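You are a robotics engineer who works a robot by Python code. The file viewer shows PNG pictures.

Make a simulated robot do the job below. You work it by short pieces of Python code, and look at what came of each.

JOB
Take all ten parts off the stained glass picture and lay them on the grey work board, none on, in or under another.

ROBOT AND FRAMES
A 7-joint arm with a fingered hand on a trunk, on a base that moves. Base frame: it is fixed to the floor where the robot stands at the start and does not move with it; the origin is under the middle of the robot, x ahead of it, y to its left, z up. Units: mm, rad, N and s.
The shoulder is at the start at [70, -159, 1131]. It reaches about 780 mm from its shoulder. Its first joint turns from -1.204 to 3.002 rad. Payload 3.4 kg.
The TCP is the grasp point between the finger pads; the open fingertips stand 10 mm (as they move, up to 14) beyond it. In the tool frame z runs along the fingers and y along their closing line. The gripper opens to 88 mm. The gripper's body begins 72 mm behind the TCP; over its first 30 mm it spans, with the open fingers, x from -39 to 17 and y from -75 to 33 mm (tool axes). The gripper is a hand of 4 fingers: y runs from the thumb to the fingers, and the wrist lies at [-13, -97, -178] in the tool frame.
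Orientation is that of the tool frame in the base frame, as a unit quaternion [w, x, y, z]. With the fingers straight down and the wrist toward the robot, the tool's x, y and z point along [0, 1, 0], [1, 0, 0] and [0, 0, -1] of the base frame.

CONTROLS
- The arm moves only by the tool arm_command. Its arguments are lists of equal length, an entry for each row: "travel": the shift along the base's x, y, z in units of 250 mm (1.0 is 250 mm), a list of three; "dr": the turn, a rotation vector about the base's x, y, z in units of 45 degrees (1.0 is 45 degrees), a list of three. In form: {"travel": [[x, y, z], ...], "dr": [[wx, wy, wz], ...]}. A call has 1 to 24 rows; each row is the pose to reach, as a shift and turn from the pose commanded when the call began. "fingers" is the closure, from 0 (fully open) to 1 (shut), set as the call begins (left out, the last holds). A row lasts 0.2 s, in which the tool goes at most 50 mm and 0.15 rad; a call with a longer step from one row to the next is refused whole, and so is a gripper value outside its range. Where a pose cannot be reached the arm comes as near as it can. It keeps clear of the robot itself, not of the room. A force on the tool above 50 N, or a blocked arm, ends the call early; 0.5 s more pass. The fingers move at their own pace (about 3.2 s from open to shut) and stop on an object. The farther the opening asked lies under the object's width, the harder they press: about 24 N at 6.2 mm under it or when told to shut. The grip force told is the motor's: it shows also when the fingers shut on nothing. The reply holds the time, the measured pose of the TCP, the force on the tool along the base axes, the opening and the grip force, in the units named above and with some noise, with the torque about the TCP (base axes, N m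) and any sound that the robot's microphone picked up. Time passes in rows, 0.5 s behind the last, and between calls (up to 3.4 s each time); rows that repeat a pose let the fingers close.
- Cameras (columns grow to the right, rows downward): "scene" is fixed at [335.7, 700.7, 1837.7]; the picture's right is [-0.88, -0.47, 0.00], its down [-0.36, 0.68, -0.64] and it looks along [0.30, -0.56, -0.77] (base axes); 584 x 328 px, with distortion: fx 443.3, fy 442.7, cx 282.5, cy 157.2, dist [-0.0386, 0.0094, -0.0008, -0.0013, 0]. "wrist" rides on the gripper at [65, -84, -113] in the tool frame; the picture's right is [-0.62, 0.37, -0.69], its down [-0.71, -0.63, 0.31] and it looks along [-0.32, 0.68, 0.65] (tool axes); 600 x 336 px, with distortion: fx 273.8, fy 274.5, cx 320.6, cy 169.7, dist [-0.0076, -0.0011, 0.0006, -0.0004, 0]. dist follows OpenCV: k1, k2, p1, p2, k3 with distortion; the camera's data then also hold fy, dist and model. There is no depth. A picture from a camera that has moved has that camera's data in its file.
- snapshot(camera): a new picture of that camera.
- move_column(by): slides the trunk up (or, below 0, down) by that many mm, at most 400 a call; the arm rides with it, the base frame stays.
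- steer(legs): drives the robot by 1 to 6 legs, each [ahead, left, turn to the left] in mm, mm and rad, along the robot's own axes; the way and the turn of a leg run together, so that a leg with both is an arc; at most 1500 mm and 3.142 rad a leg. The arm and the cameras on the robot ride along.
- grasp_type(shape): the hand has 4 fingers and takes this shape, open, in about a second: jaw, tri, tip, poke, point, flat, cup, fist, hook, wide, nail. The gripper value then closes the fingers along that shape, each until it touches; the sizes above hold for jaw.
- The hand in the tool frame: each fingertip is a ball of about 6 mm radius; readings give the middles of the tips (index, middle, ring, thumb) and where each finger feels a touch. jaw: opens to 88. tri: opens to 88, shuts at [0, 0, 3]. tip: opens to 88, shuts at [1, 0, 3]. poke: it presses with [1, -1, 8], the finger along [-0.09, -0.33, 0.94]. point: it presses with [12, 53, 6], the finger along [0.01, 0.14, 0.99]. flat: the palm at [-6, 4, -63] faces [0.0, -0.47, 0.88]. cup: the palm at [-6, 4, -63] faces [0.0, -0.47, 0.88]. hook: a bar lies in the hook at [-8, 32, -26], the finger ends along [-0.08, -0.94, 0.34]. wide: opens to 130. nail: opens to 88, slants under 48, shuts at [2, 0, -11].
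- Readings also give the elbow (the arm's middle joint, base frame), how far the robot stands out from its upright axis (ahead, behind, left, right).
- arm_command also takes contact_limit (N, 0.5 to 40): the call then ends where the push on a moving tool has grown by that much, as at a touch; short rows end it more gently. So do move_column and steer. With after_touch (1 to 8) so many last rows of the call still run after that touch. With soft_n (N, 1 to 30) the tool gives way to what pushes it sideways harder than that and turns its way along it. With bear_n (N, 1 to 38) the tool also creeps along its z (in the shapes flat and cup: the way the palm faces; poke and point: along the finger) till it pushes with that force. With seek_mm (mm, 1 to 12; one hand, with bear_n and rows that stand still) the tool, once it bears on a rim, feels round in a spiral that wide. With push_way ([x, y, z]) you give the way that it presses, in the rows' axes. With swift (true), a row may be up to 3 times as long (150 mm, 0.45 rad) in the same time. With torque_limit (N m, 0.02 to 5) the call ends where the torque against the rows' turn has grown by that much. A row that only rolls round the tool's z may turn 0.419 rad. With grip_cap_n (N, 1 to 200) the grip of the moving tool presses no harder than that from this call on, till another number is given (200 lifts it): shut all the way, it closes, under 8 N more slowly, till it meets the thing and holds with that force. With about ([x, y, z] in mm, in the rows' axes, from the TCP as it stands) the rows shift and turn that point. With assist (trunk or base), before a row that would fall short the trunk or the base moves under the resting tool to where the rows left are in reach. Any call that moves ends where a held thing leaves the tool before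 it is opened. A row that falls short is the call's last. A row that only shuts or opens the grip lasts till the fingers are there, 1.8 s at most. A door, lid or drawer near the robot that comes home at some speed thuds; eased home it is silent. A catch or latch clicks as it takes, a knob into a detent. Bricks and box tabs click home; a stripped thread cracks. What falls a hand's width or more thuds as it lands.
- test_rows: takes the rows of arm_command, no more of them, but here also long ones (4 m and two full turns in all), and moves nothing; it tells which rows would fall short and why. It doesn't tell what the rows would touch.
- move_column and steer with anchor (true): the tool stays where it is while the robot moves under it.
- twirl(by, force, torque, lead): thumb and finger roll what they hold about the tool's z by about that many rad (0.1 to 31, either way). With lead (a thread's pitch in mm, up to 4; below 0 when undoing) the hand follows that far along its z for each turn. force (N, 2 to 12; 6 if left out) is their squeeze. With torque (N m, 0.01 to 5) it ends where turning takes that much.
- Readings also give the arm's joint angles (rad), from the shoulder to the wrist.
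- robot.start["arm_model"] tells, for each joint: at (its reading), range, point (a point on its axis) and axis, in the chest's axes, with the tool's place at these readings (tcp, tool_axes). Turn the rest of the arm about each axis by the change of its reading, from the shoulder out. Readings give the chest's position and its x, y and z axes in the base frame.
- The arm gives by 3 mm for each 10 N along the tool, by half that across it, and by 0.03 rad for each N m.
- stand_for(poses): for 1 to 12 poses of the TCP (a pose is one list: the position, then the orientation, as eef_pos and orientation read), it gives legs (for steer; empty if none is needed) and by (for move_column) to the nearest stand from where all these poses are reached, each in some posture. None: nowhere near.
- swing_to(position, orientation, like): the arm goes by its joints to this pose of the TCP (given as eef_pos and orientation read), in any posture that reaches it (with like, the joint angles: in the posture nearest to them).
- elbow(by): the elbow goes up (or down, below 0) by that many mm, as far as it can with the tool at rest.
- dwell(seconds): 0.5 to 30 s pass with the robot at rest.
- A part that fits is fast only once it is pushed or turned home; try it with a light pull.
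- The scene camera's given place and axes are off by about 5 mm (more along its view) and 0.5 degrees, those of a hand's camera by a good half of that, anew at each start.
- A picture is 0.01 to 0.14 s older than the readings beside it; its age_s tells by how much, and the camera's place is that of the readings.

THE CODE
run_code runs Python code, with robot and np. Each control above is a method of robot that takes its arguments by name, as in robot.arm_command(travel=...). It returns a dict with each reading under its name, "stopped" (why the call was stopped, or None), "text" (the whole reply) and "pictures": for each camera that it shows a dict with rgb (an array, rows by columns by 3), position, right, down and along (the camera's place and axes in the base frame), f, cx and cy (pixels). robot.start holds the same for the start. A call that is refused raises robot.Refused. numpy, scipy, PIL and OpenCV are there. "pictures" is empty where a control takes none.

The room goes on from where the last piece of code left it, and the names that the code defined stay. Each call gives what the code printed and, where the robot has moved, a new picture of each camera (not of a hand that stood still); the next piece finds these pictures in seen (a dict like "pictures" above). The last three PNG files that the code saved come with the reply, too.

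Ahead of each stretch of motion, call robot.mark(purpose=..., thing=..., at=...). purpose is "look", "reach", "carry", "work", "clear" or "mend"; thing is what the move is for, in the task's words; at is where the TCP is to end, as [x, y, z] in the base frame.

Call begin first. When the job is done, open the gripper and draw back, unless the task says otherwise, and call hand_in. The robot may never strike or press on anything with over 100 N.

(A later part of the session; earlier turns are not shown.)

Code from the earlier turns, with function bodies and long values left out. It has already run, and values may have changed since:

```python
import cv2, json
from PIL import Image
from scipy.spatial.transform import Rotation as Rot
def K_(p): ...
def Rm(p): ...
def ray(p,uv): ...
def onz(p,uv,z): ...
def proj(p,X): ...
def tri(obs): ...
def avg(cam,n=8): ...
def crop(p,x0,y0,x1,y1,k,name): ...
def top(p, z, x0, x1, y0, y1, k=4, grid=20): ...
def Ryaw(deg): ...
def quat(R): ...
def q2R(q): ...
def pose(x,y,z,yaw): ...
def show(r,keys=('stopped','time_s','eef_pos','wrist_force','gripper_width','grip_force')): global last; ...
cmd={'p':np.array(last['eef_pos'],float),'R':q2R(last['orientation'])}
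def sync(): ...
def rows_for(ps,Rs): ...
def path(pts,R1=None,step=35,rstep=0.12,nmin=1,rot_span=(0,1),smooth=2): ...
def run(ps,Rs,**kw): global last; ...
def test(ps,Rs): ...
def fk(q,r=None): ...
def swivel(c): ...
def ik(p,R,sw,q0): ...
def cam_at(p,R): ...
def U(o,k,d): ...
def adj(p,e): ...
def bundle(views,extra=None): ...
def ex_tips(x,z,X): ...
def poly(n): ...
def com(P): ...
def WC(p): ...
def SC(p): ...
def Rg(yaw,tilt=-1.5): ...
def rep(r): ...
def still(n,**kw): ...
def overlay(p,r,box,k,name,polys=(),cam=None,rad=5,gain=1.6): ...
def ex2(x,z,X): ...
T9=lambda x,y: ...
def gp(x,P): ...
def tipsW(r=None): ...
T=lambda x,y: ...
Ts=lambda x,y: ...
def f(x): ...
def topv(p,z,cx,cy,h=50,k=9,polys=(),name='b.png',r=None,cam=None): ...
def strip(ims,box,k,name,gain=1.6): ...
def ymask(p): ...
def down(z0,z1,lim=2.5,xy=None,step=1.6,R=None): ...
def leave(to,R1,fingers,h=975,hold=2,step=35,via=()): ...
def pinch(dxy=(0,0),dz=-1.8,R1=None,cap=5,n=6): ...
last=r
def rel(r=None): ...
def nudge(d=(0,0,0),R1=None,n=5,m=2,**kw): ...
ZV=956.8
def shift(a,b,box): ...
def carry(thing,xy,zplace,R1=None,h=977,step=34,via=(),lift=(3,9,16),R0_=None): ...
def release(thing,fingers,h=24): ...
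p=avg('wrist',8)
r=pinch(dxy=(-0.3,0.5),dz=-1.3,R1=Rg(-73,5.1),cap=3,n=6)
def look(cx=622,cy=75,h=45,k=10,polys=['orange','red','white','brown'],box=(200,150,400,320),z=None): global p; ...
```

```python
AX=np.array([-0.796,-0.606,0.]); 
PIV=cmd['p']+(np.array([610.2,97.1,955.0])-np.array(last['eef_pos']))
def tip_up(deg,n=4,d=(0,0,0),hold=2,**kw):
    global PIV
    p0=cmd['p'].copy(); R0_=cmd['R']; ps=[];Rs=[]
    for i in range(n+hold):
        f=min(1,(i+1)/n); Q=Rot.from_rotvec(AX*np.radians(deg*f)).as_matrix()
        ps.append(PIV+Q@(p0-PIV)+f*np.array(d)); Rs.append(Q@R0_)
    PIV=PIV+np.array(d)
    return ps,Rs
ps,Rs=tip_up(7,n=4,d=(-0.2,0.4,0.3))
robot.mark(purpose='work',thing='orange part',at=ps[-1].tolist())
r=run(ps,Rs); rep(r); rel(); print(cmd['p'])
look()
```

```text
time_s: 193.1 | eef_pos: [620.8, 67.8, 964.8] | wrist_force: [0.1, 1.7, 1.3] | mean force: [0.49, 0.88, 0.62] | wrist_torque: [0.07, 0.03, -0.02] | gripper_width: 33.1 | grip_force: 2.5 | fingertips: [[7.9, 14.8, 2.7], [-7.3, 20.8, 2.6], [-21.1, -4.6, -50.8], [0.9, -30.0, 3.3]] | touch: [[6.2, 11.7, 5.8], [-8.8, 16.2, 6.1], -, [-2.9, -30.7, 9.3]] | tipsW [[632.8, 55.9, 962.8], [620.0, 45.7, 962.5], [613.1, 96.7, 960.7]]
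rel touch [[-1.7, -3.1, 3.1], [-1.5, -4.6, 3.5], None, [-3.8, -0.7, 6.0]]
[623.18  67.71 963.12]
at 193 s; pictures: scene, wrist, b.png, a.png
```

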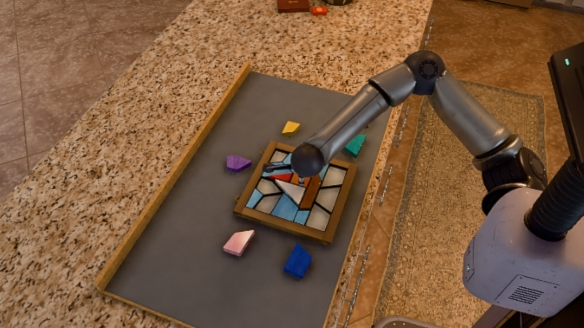

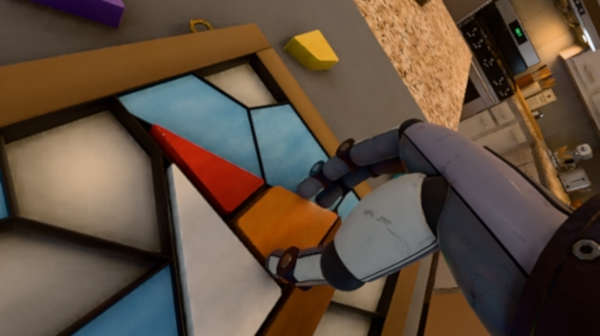

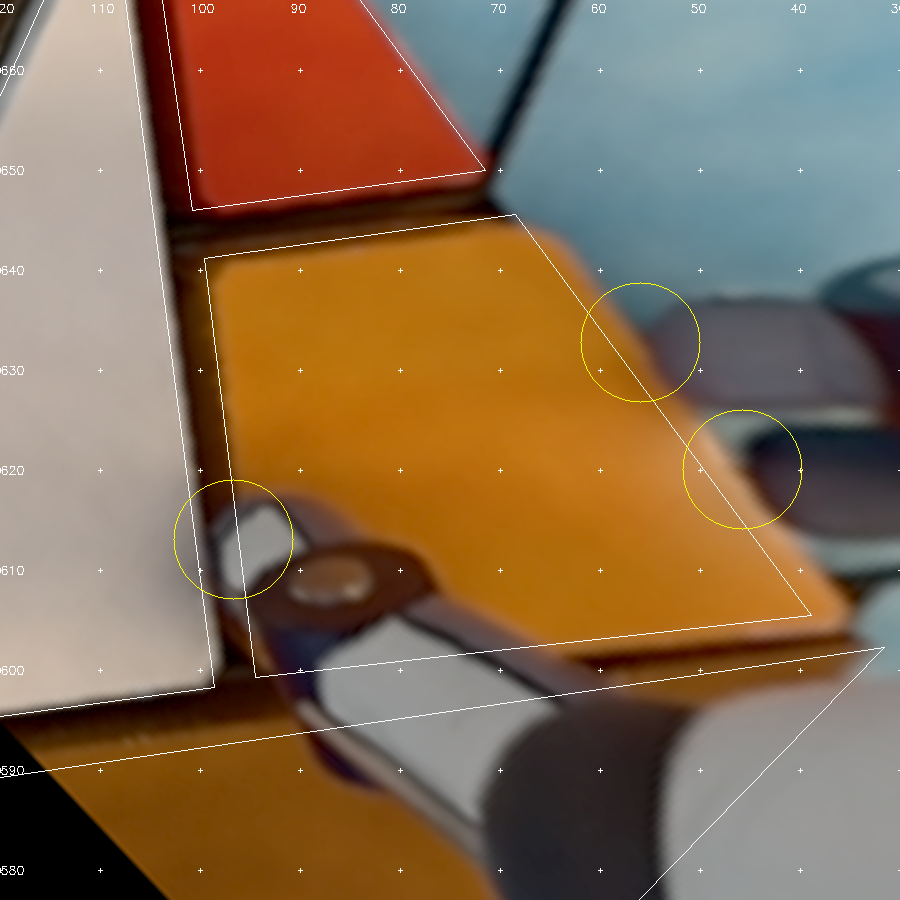

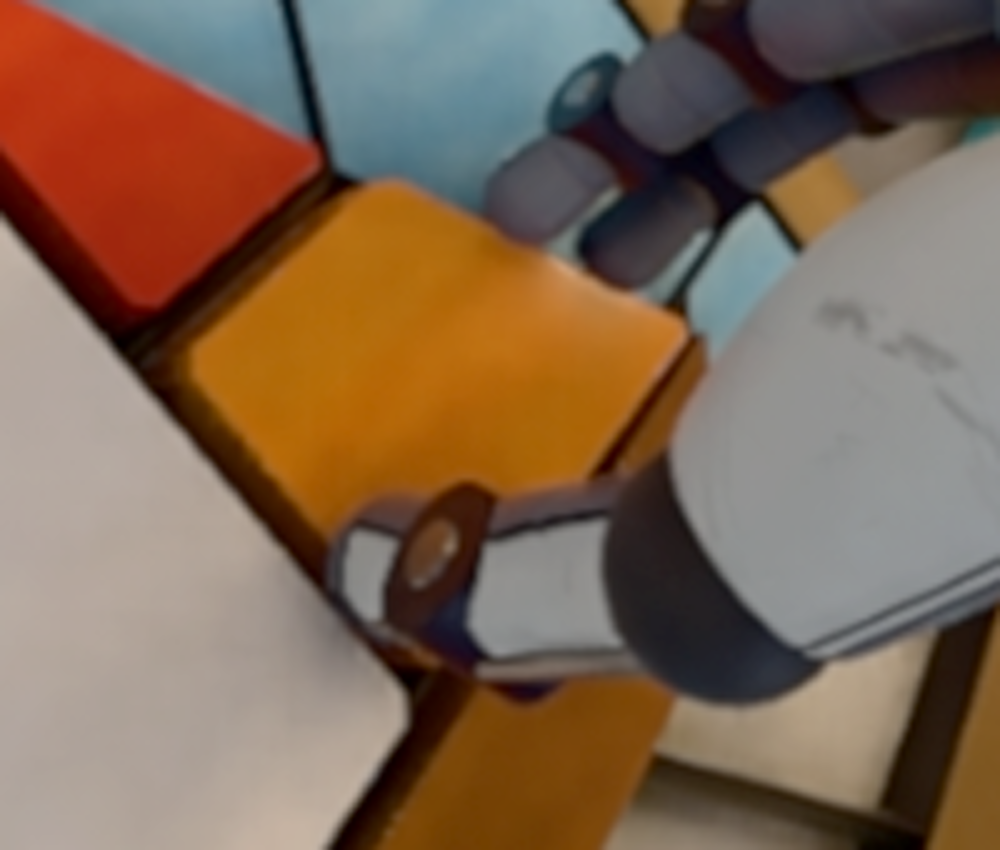

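```python
p_prev=p
AX=np.array([-0.92,-0.39,0.]); AX/=np.linalg.norm(AX)
ps,Rs=tip_up(9,n=5,d=(-0.4,1.2,0.2))
test(ps,Rs)
robot.mark(purpose='work',thing='orange part',at=ps[-1].tolist())
r=run(ps,Rs,grip_cap_n=3.8); rep(r); rel(); print(cmd['p'])
look()
```

```text
every row is in reach
fingertips at the last pose, as now bent (base frame): [[631.0, 59.0, 970.0], [618.0, 49.0, 970.0], [592.0, 78.0, 1017.0], [610.0, 99.0, 961.0]]
time_s: 194.1 | eef_pos: [618.7, 71.3, 968.2] | wrist_force: [-0.8, 3.2, 0.3] | wrist_torque: [0.05, 0.01, -0.06] | gripper_width: 28.7 | grip_force: 3.6 | fingertips: [[7.7, 12.2, 3.8], [-7.6, 18.2, 1.9], [-20.4, -5.7, -52.1], [0.0, -25.7, 1.6]] | touch: [-, -, -, [-4.6, -28.1, 9.3]] | stopped in row 4: the held thing left the tool; the commanded pose is now the measured one | tipsW [[629.9, 61.6, 966.3], [616.9, 51.6, 968.1], [611.4, 95.5, 963.5]]
rel touch [None, None, None, [-4.6, -2.4, 7.7]]
[618.7  71.3 968.2]
at 197 s; pictures: scene, wrist, b.png, a.png
```

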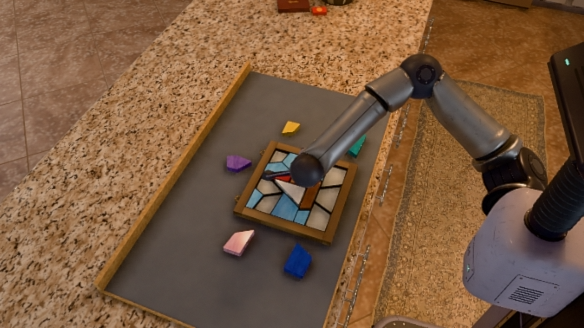

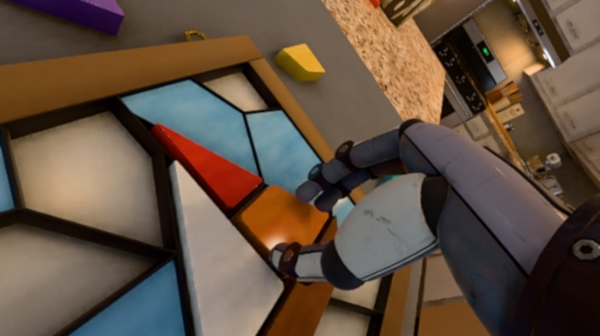

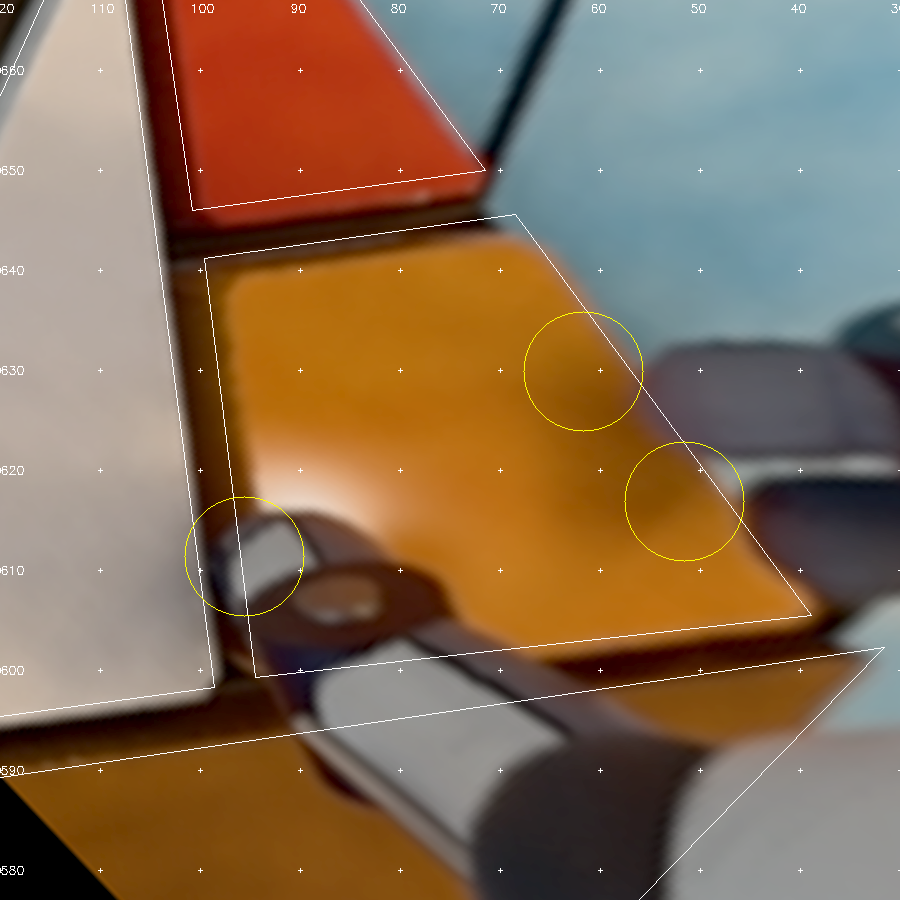

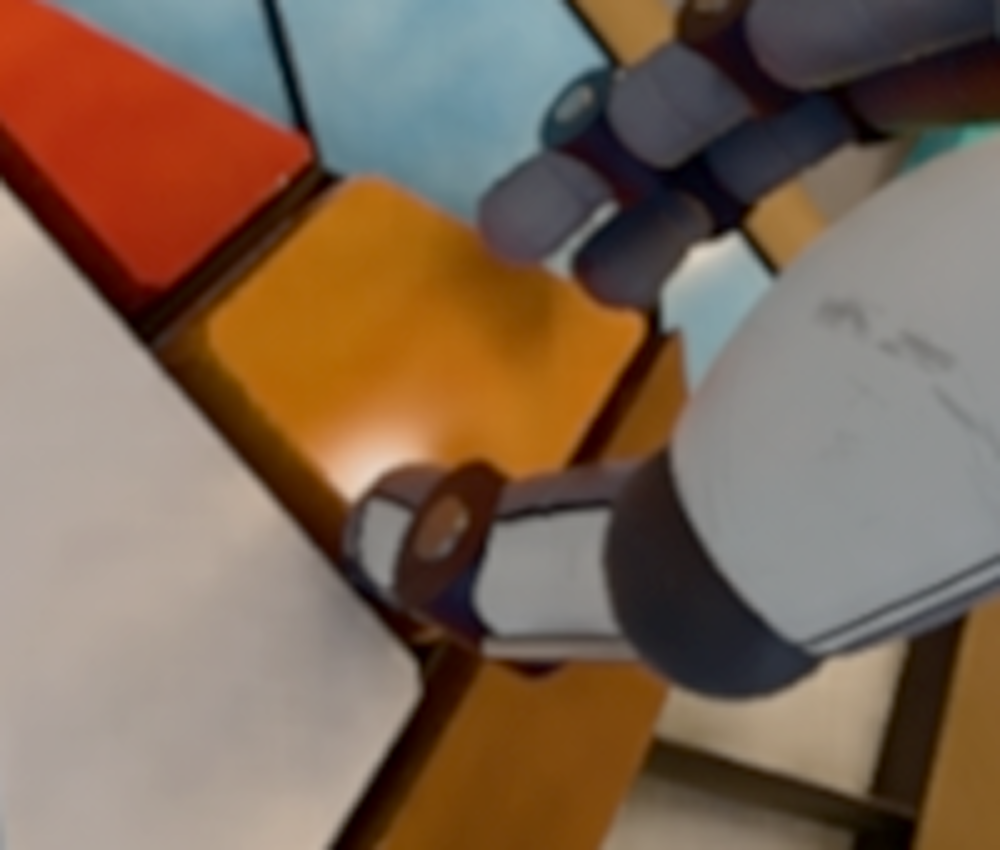

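```python
sync()
R1=Rg(-73,6.8); th=np.array([613.3,96.9,960.0]); off=np.array([-0.3,-27.9,2.9])
th0=cmd['p']+cmd['R']@np.array([0,-26.5,2.5])
rv=Rot.from_matrix(R1@cmd['R'].T).as_rotvec(); print(np.degrees(rv),th0)
ps=[];Rs=[]
for f,g,dz in [(0.0,0.3,0.3),(0.1,0.5,0.5),(0.35,0.7,0.8),(0.65,0.85,0.8),(0.9,0.95,0.4),(1,1,0)]:
    R=Rot.from_rotvec(rv*f).as_matrix()@cmd['R']; t=th0+(th-th0)*g+[0,0,dz]
    ps.append(t-R@off); Rs.append(R)
print(np.round(ps,1))
robot.mark(purpose='mend',thing='orange part',at=ps[-1].tolist())
r=run(ps,Rs,fingers=(88-43)/88); rep(r); rel(); print(cmd['p'])
look()
```

```text
[12.27  6.8   0.  ] [611.22  96.21 962.53]
[[620.   70.3 968.3]
 [620.5  70.3 967.4]
 [621.   70.2 965.5]
 [621.4  70.1 963.1]
 [621.7  70.1 960.8]
 [621.8  70.2 959.6]]
time_s: 198.8 | eef_pos: [622.4, 68.6, 961.1] | wrist_force: [-0.3, -0.6, 2.9] | wrist_torque: [-0.07, 0.0, -0.01] | gripper_width: 43.5 | grip_force: 0.1 | fingertips: [[7.0, 27.5, 3.5], [-7.1, 28.0, 3.2], [-21.5, -5.4, -46.4], [0.1, -28.3, 1.9]] | touch: [[9.0, 29.0, 9.9], -, -, [0.4, -28.8, 8.4]] | tipsW [[636.9, 44.9, 954.5], [623.6, 40.3, 954.7], [614.2, 95.7, 962.5]]
rel touch [[2.0, 1.5, 6.4], None, None, [0.3, -0.5, 6.5]]
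[621.79  70.17 959.58]
at 199 s; pictures: scene, wrist, b.png, a.png
```

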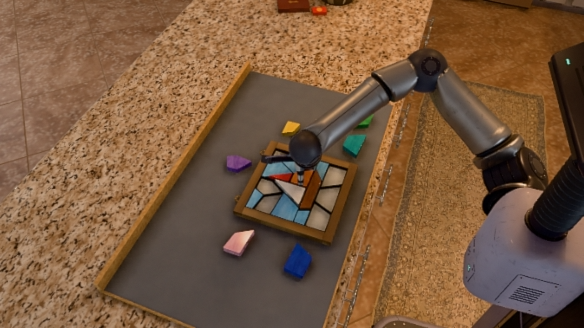

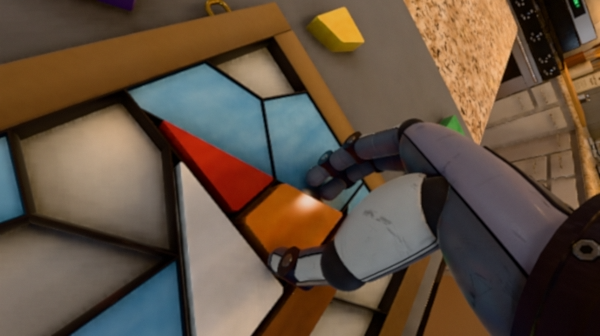

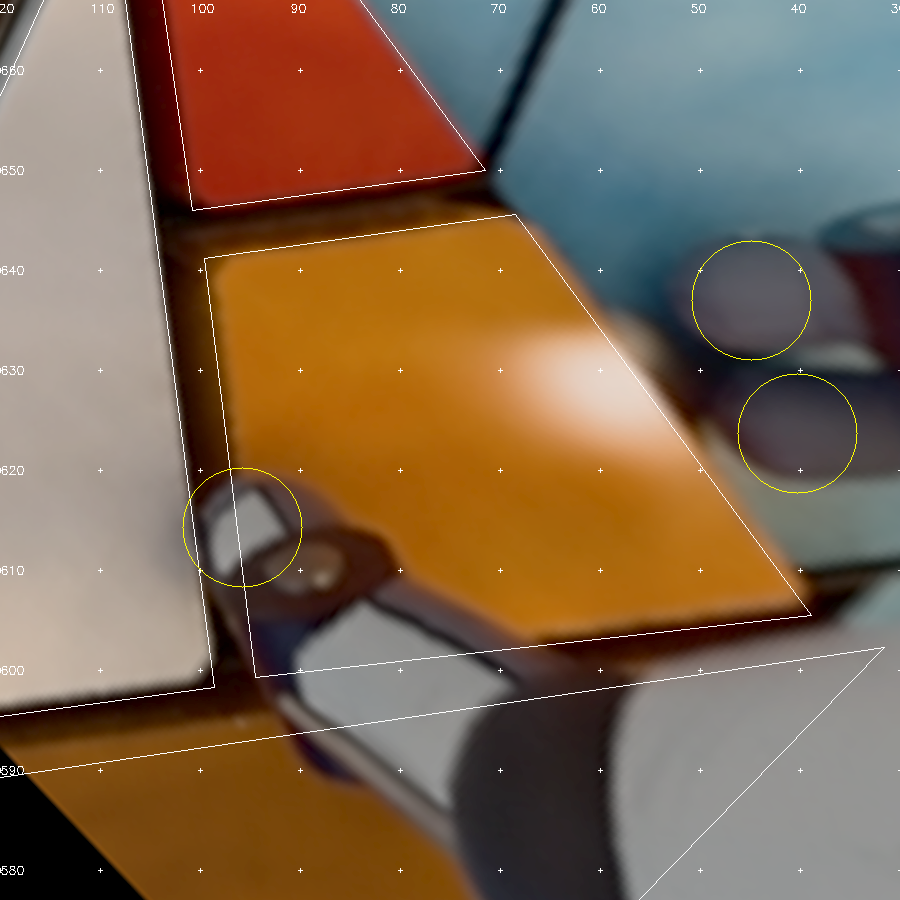

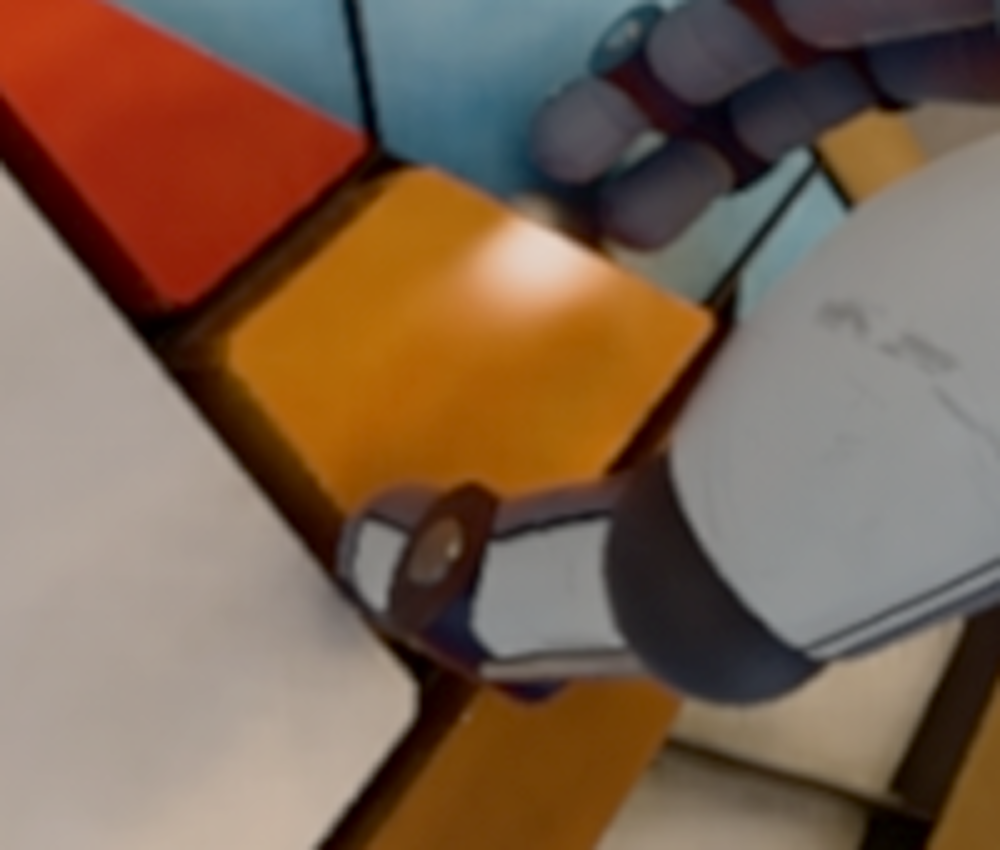

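```python
r=pinch(dxy=(0,0),dz=-0.9,cap=4,n=6)
rep(r); rel(); print(cmd['p'])
look()
```

```text
time_s: 200.9 | eef_pos: [622.0, 69.4, 960.8] | wrist_force: [2.2, -1.3, 6.2] | mean force: [1.92, -1.12, 5.54] | wrist_torque: [0.03, 0.04, 0.03] | gripper_width: 33.2 | grip_force: 3.9 | fingertips: [[7.7, 16.9, 4.1], [-8.3, 24.6, 3.0], [-20.9, -4.5, -52.4], [0.4, -27.7, 1.7]] | touch: [[5.6, 13.1, 3.6], [-11.0, 23.0, 9.3], -, [-3.6, -27.6, 7.8]] | tipsW [[634.1, 56.1, 954.8], [621.1, 44.0, 954.9], [614.3, 96.0, 962.4]]
rel touch [[-2.1, -3.8, -0.5], [-2.7, -1.6, 6.3], None, [-4.0, 0.1, 6.1]]
[621.79  70.17 958.68]
at 201 s; pictures: scene, wrist, b.png, a.png
```

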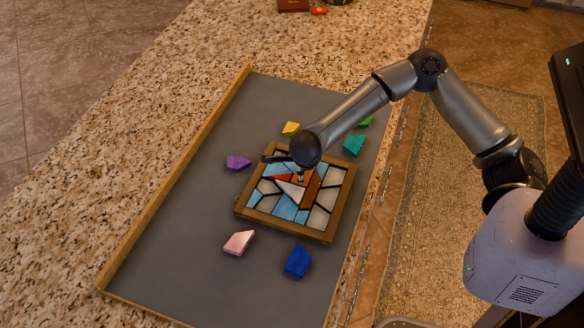

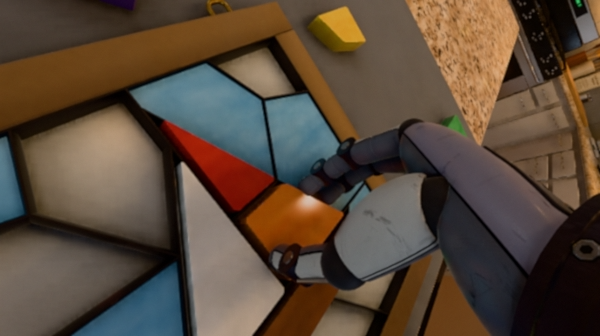

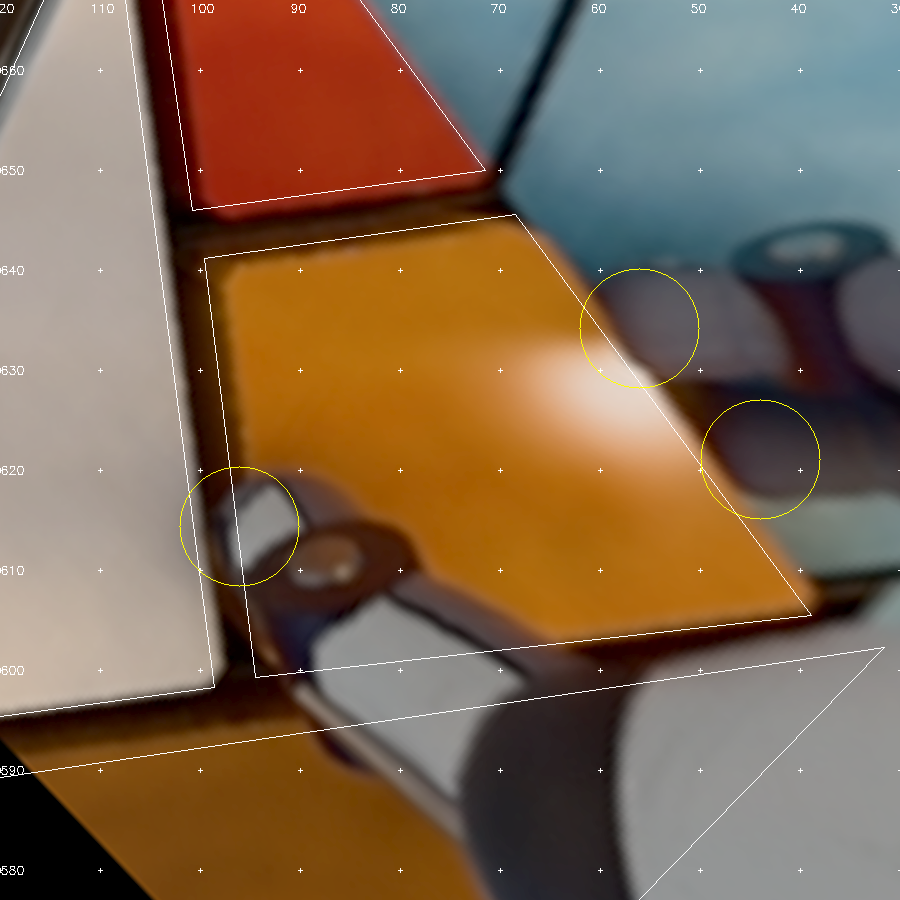

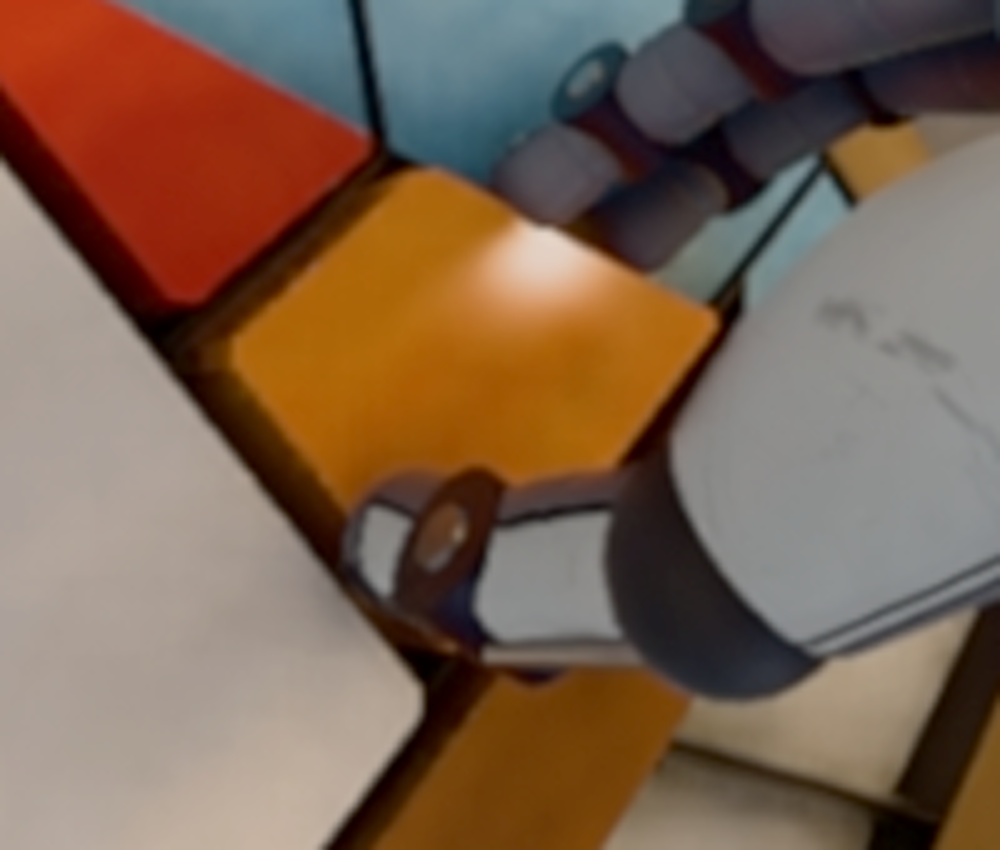

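```python
p_prev=p
PIV=cmd['p']+(np.array([610.5,95.8,956.0])-np.array(last['eef_pos']))
AX=np.array([-0.90,-0.43,0.]); AX/=np.linalg.norm(AX)
ps,Rs=tip_up(8,n=5,d=(-0.3,0.9,0.0))
robot.mark(purpose='work',thing='orange part',at=ps[-1].tolist())
r=run(ps,Rs); rep(r); rel(); print(cmd['p'])
look()
```

```text
time_s: 202.4 | eef_pos: [620.6, 72.9, 963.4] | wrist_force: [0.6, 1.2, 4.0] | mean force: [0.75, 0.05, 3.5] | wrist_torque: [0.16, 0.02, -0.01] | gripper_width: 33.0 | grip_force: 4.1 | fingertips: [[8.3, 17.4, 4.4], [-8.8, 22.5, 3.3], [-20.9, -4.5, -52.4], [0.4, -27.7, 1.7]] | touch: [[5.8, 13.5, 4.2], [-9.3, 18.3, 3.6], -, [-2.7, -27.9, 7.9]] | tipsW [[633.7, 58.7, 959.4], [618.8, 48.8, 960.2], [612.9, 99.5, 961.4]]
rel touch [[-2.5, -3.9, -0.2], [-0.5, -4.2, 0.3], None, [-3.1, -0.2, 6.2]]
[621.08  71.92 962.63]
at 202 s; pictures: scene, wrist, b.png, a.png
```

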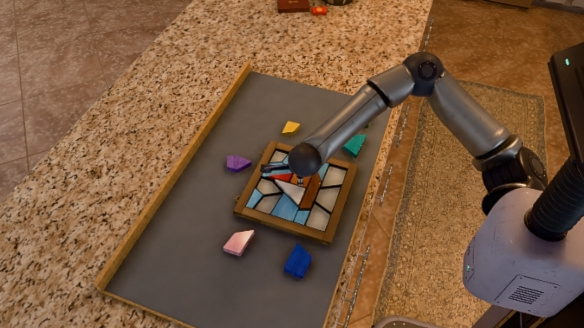

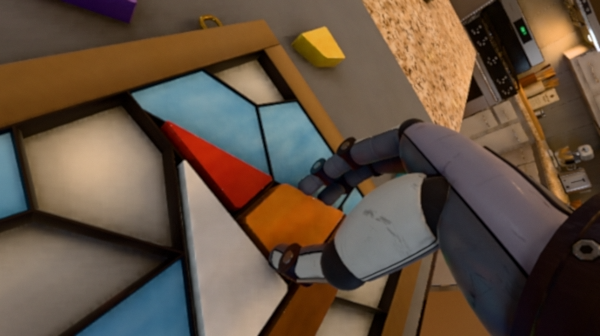

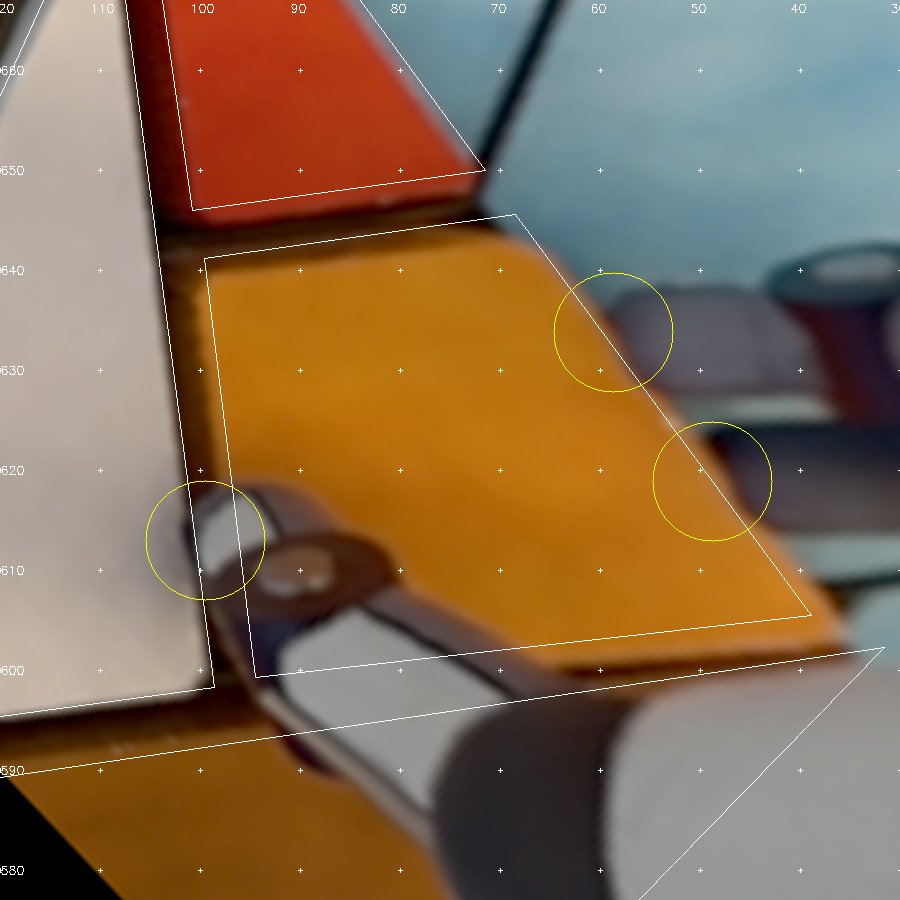

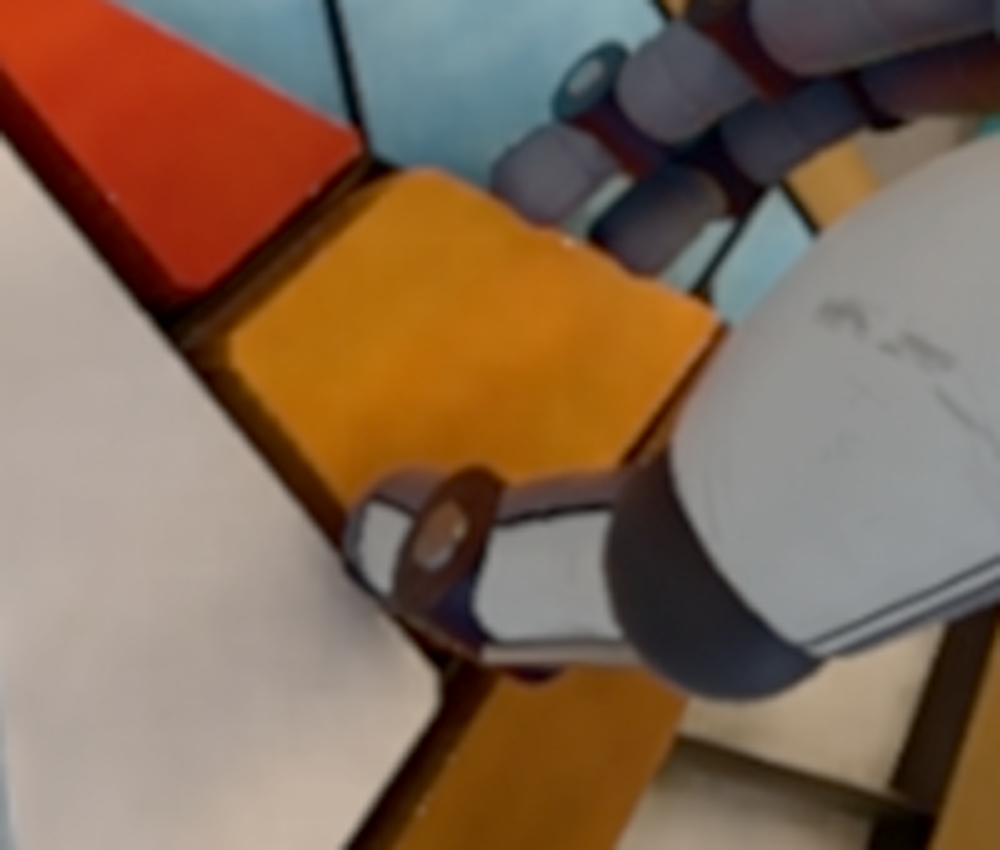

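```python
ps,Rs=tip_up(8,n=5,d=(0.2,0.0,1.3))
robot.mark(purpose='work',thing='orange part',at=ps[-1].tolist())
r=run(ps,Rs); rep(r); rel(); print(cmd['p'])
look()
```

```text
time_s: 203.9 | eef_pos: [619.3, 72.2, 968.6] | wrist_force: [0.6, 0.5, 1.4] | mean force: [0.87, 0.94, 0.41] | wrist_torque: [0.04, 0.0, -0.04] | gripper_width: 33.0 | grip_force: 4.0 | fingertips: [[8.3, 17.4, 4.4], [-8.8, 22.5, 3.3], [-20.9, -4.5, -52.4], [0.4, -27.7, 1.7]] | touch: [[6.1, 13.2, 3.6], [-8.9, 18.8, 3.0], -, [-1.9, -27.2, 8.8]] | tipsW [[632.6, 57.6, 967.3], [617.7, 47.9, 968.5], [611.8, 98.3, 962.6]]
rel touch [[-2.2, -4.2, -0.8], [-0.1, -3.7, -0.3], None, [-2.3, 0.5, 7.1]]
[620.64  73.27 967.72]
at 204 s; pictures: scene, wrist, b.png, a.png
```

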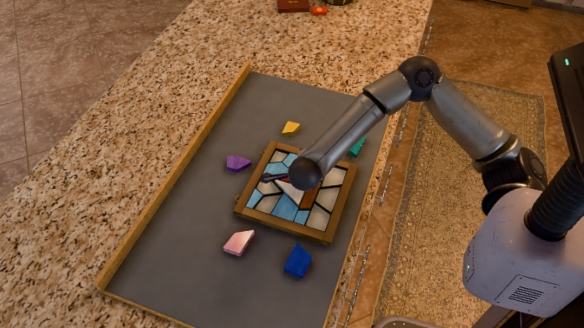

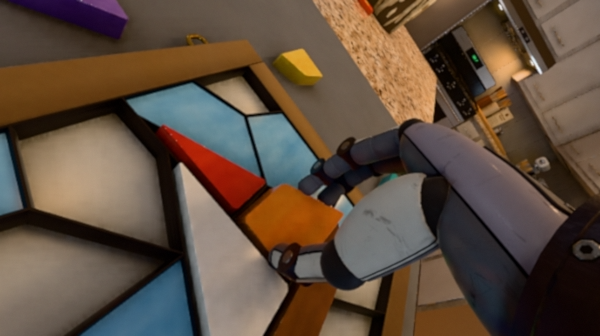

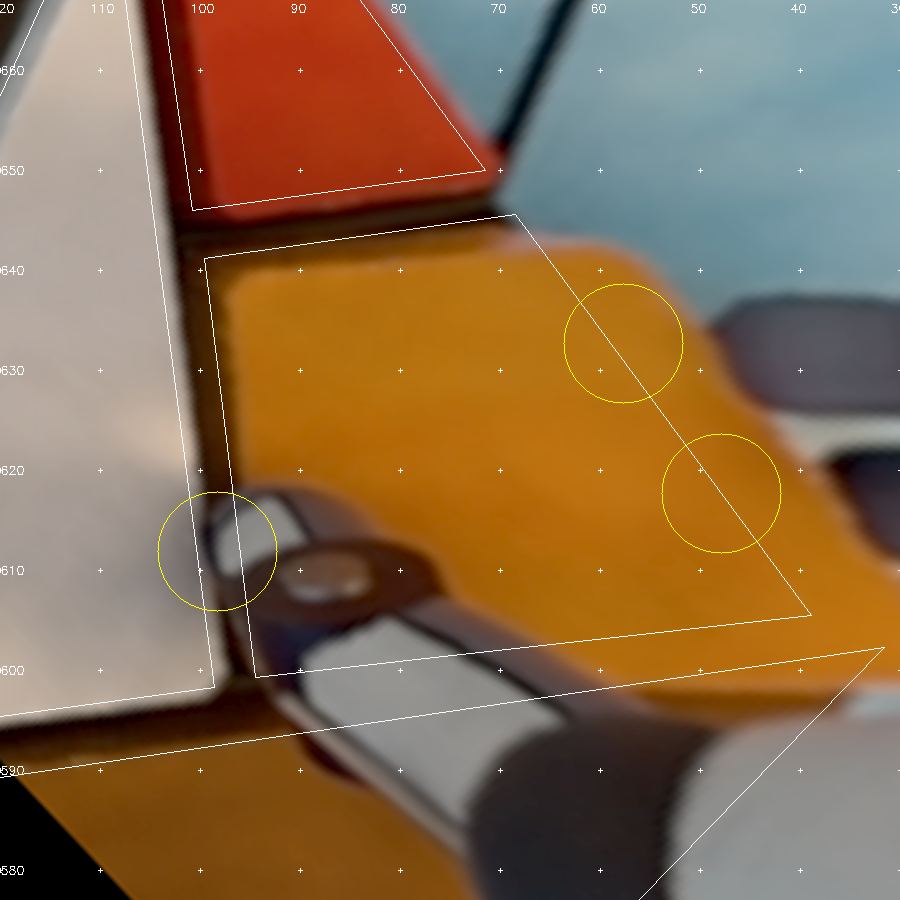

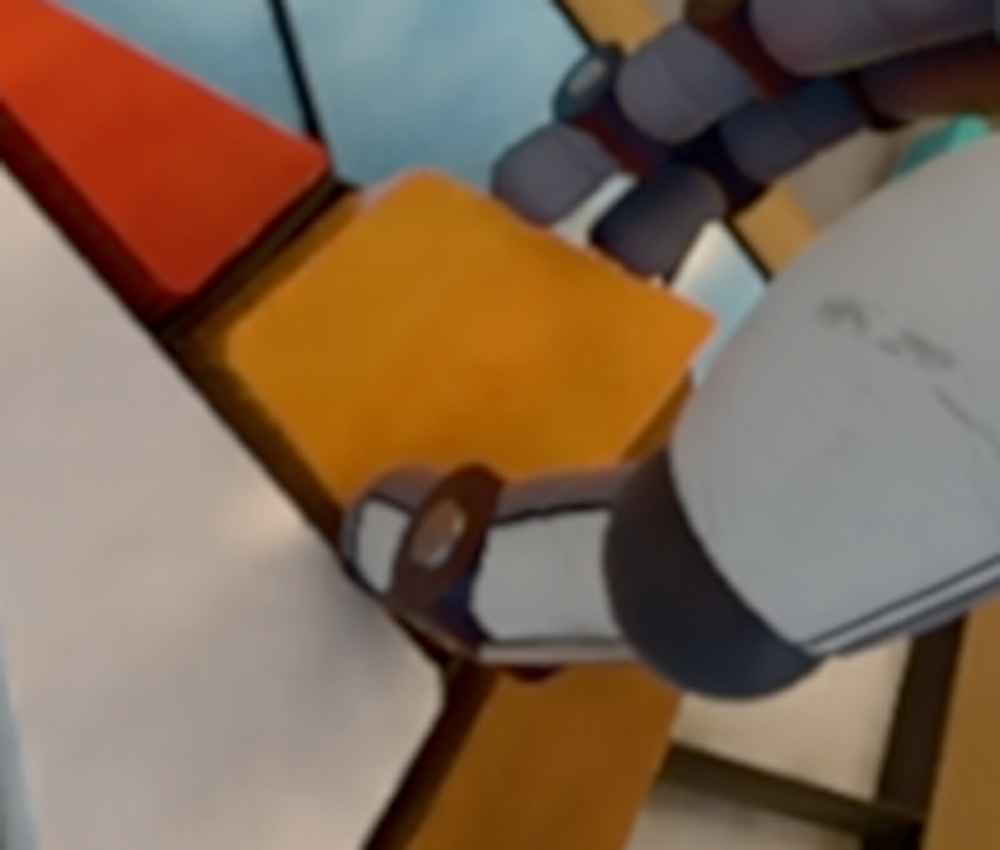

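```python
W=np.array([0.134,-0.991,0])
ps,Rs=tip_up(1.0,n=5,d=W*12.5+[0.3,0,-0.3],hold=1)
test(ps,Rs)
robot.mark(purpose='work',thing='orange part',at=ps[-1].tolist())
r=run(ps,Rs,contact_limit=3.5); rep(r); rel(); print(cmd['p'])
look(cy=65,h=50,k=9)
```

```text
every row is in reach
fingertips at the last pose, as now bent (base frame): [[636.0, 46.0, 967.0], [622.0, 36.0, 969.0], [596.0, 67.0, 1017.0], [615.0, 86.0, 961.0]]
time_s: 205.2 | eef_pos: [620.6, 70.9, 968.3] | wrist_force: [-0.6, 2.7, 1.6] | wrist_torque: [0.06, 0.0, -0.02] | gripper_width: 33.0 | grip_force: 4.2 | fingertips: [[8.3, 16.2, 3.2], [-8.1, 21.6, 2.4], [-20.9, -4.5, -52.4], [-0.4, -27.7, 2.0]] | touch: [[5.4, 11.5, 4.4], [-9.0, 16.9, 2.3], -, [-1.9, -29.0, 7.9]] | stopped in row 4: the force on the tool changed by as much as was asked; the commanded pose now lies on the row's line, as far along as the tool got | tipsW [[633.5, 57.7, 968.1], [619.4, 47.8, 969.0], [612.3, 96.6, 961.9]]
rel touch [[-2.9, -4.7, 1.2], [-0.9, -4.7, -0.1], None, [-1.5, -1.3, 5.9]]
[620.6  70.9 968.3]
at 205 s; pictures: scene, wrist, b.png, a.png
```

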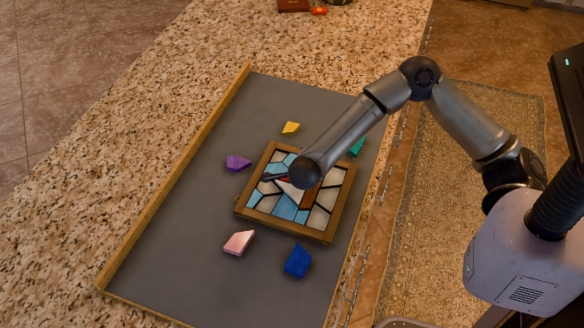

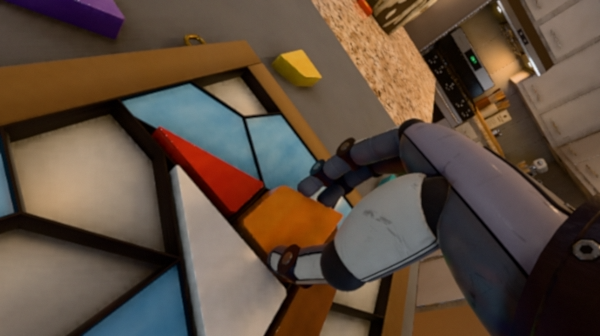

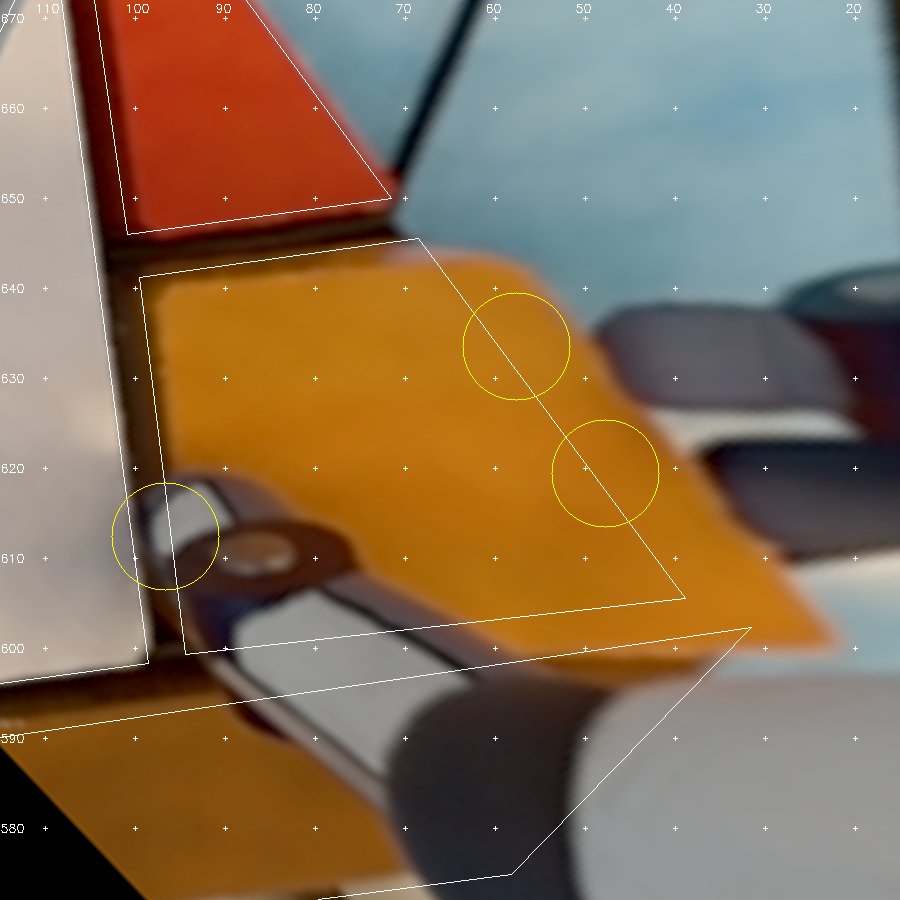

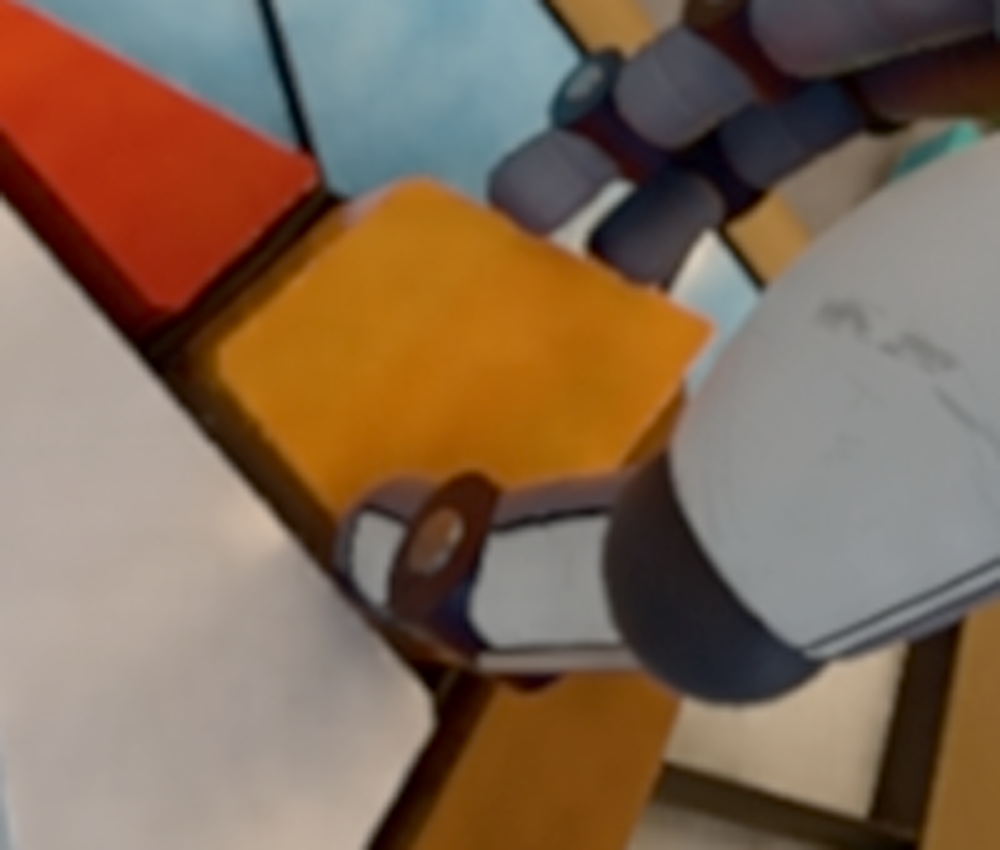

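```python
print(p['position'],p_prev['position'])
s=avg('scene',10)
def zoom(im,box,k,name,g=1.4):
    im=im[box[1]:box[3],box[0]:box[2]]; im=(255*(im/255.)**(1/g)).astype(np.uint8)
    Image.fromarray(cv2.resize(im,None,fx=k,fy=k,interpolation=cv2.INTER_CUBIC)).save(name)
zoom(p['rgb'],(225,170,355,280),8,'a.png',1.8)
zoom(p_prev['rgb'],(225,170,355,280),8,'b.png',1.8)
zoom(s['rgb'],(270,155,340,215),14,'c.png')
```

```text
[ 649.7  184.1 1068.5] [ 663.7  154.1 1082.4]
at 205 s; pictures: a.png, b.png, c.png
```

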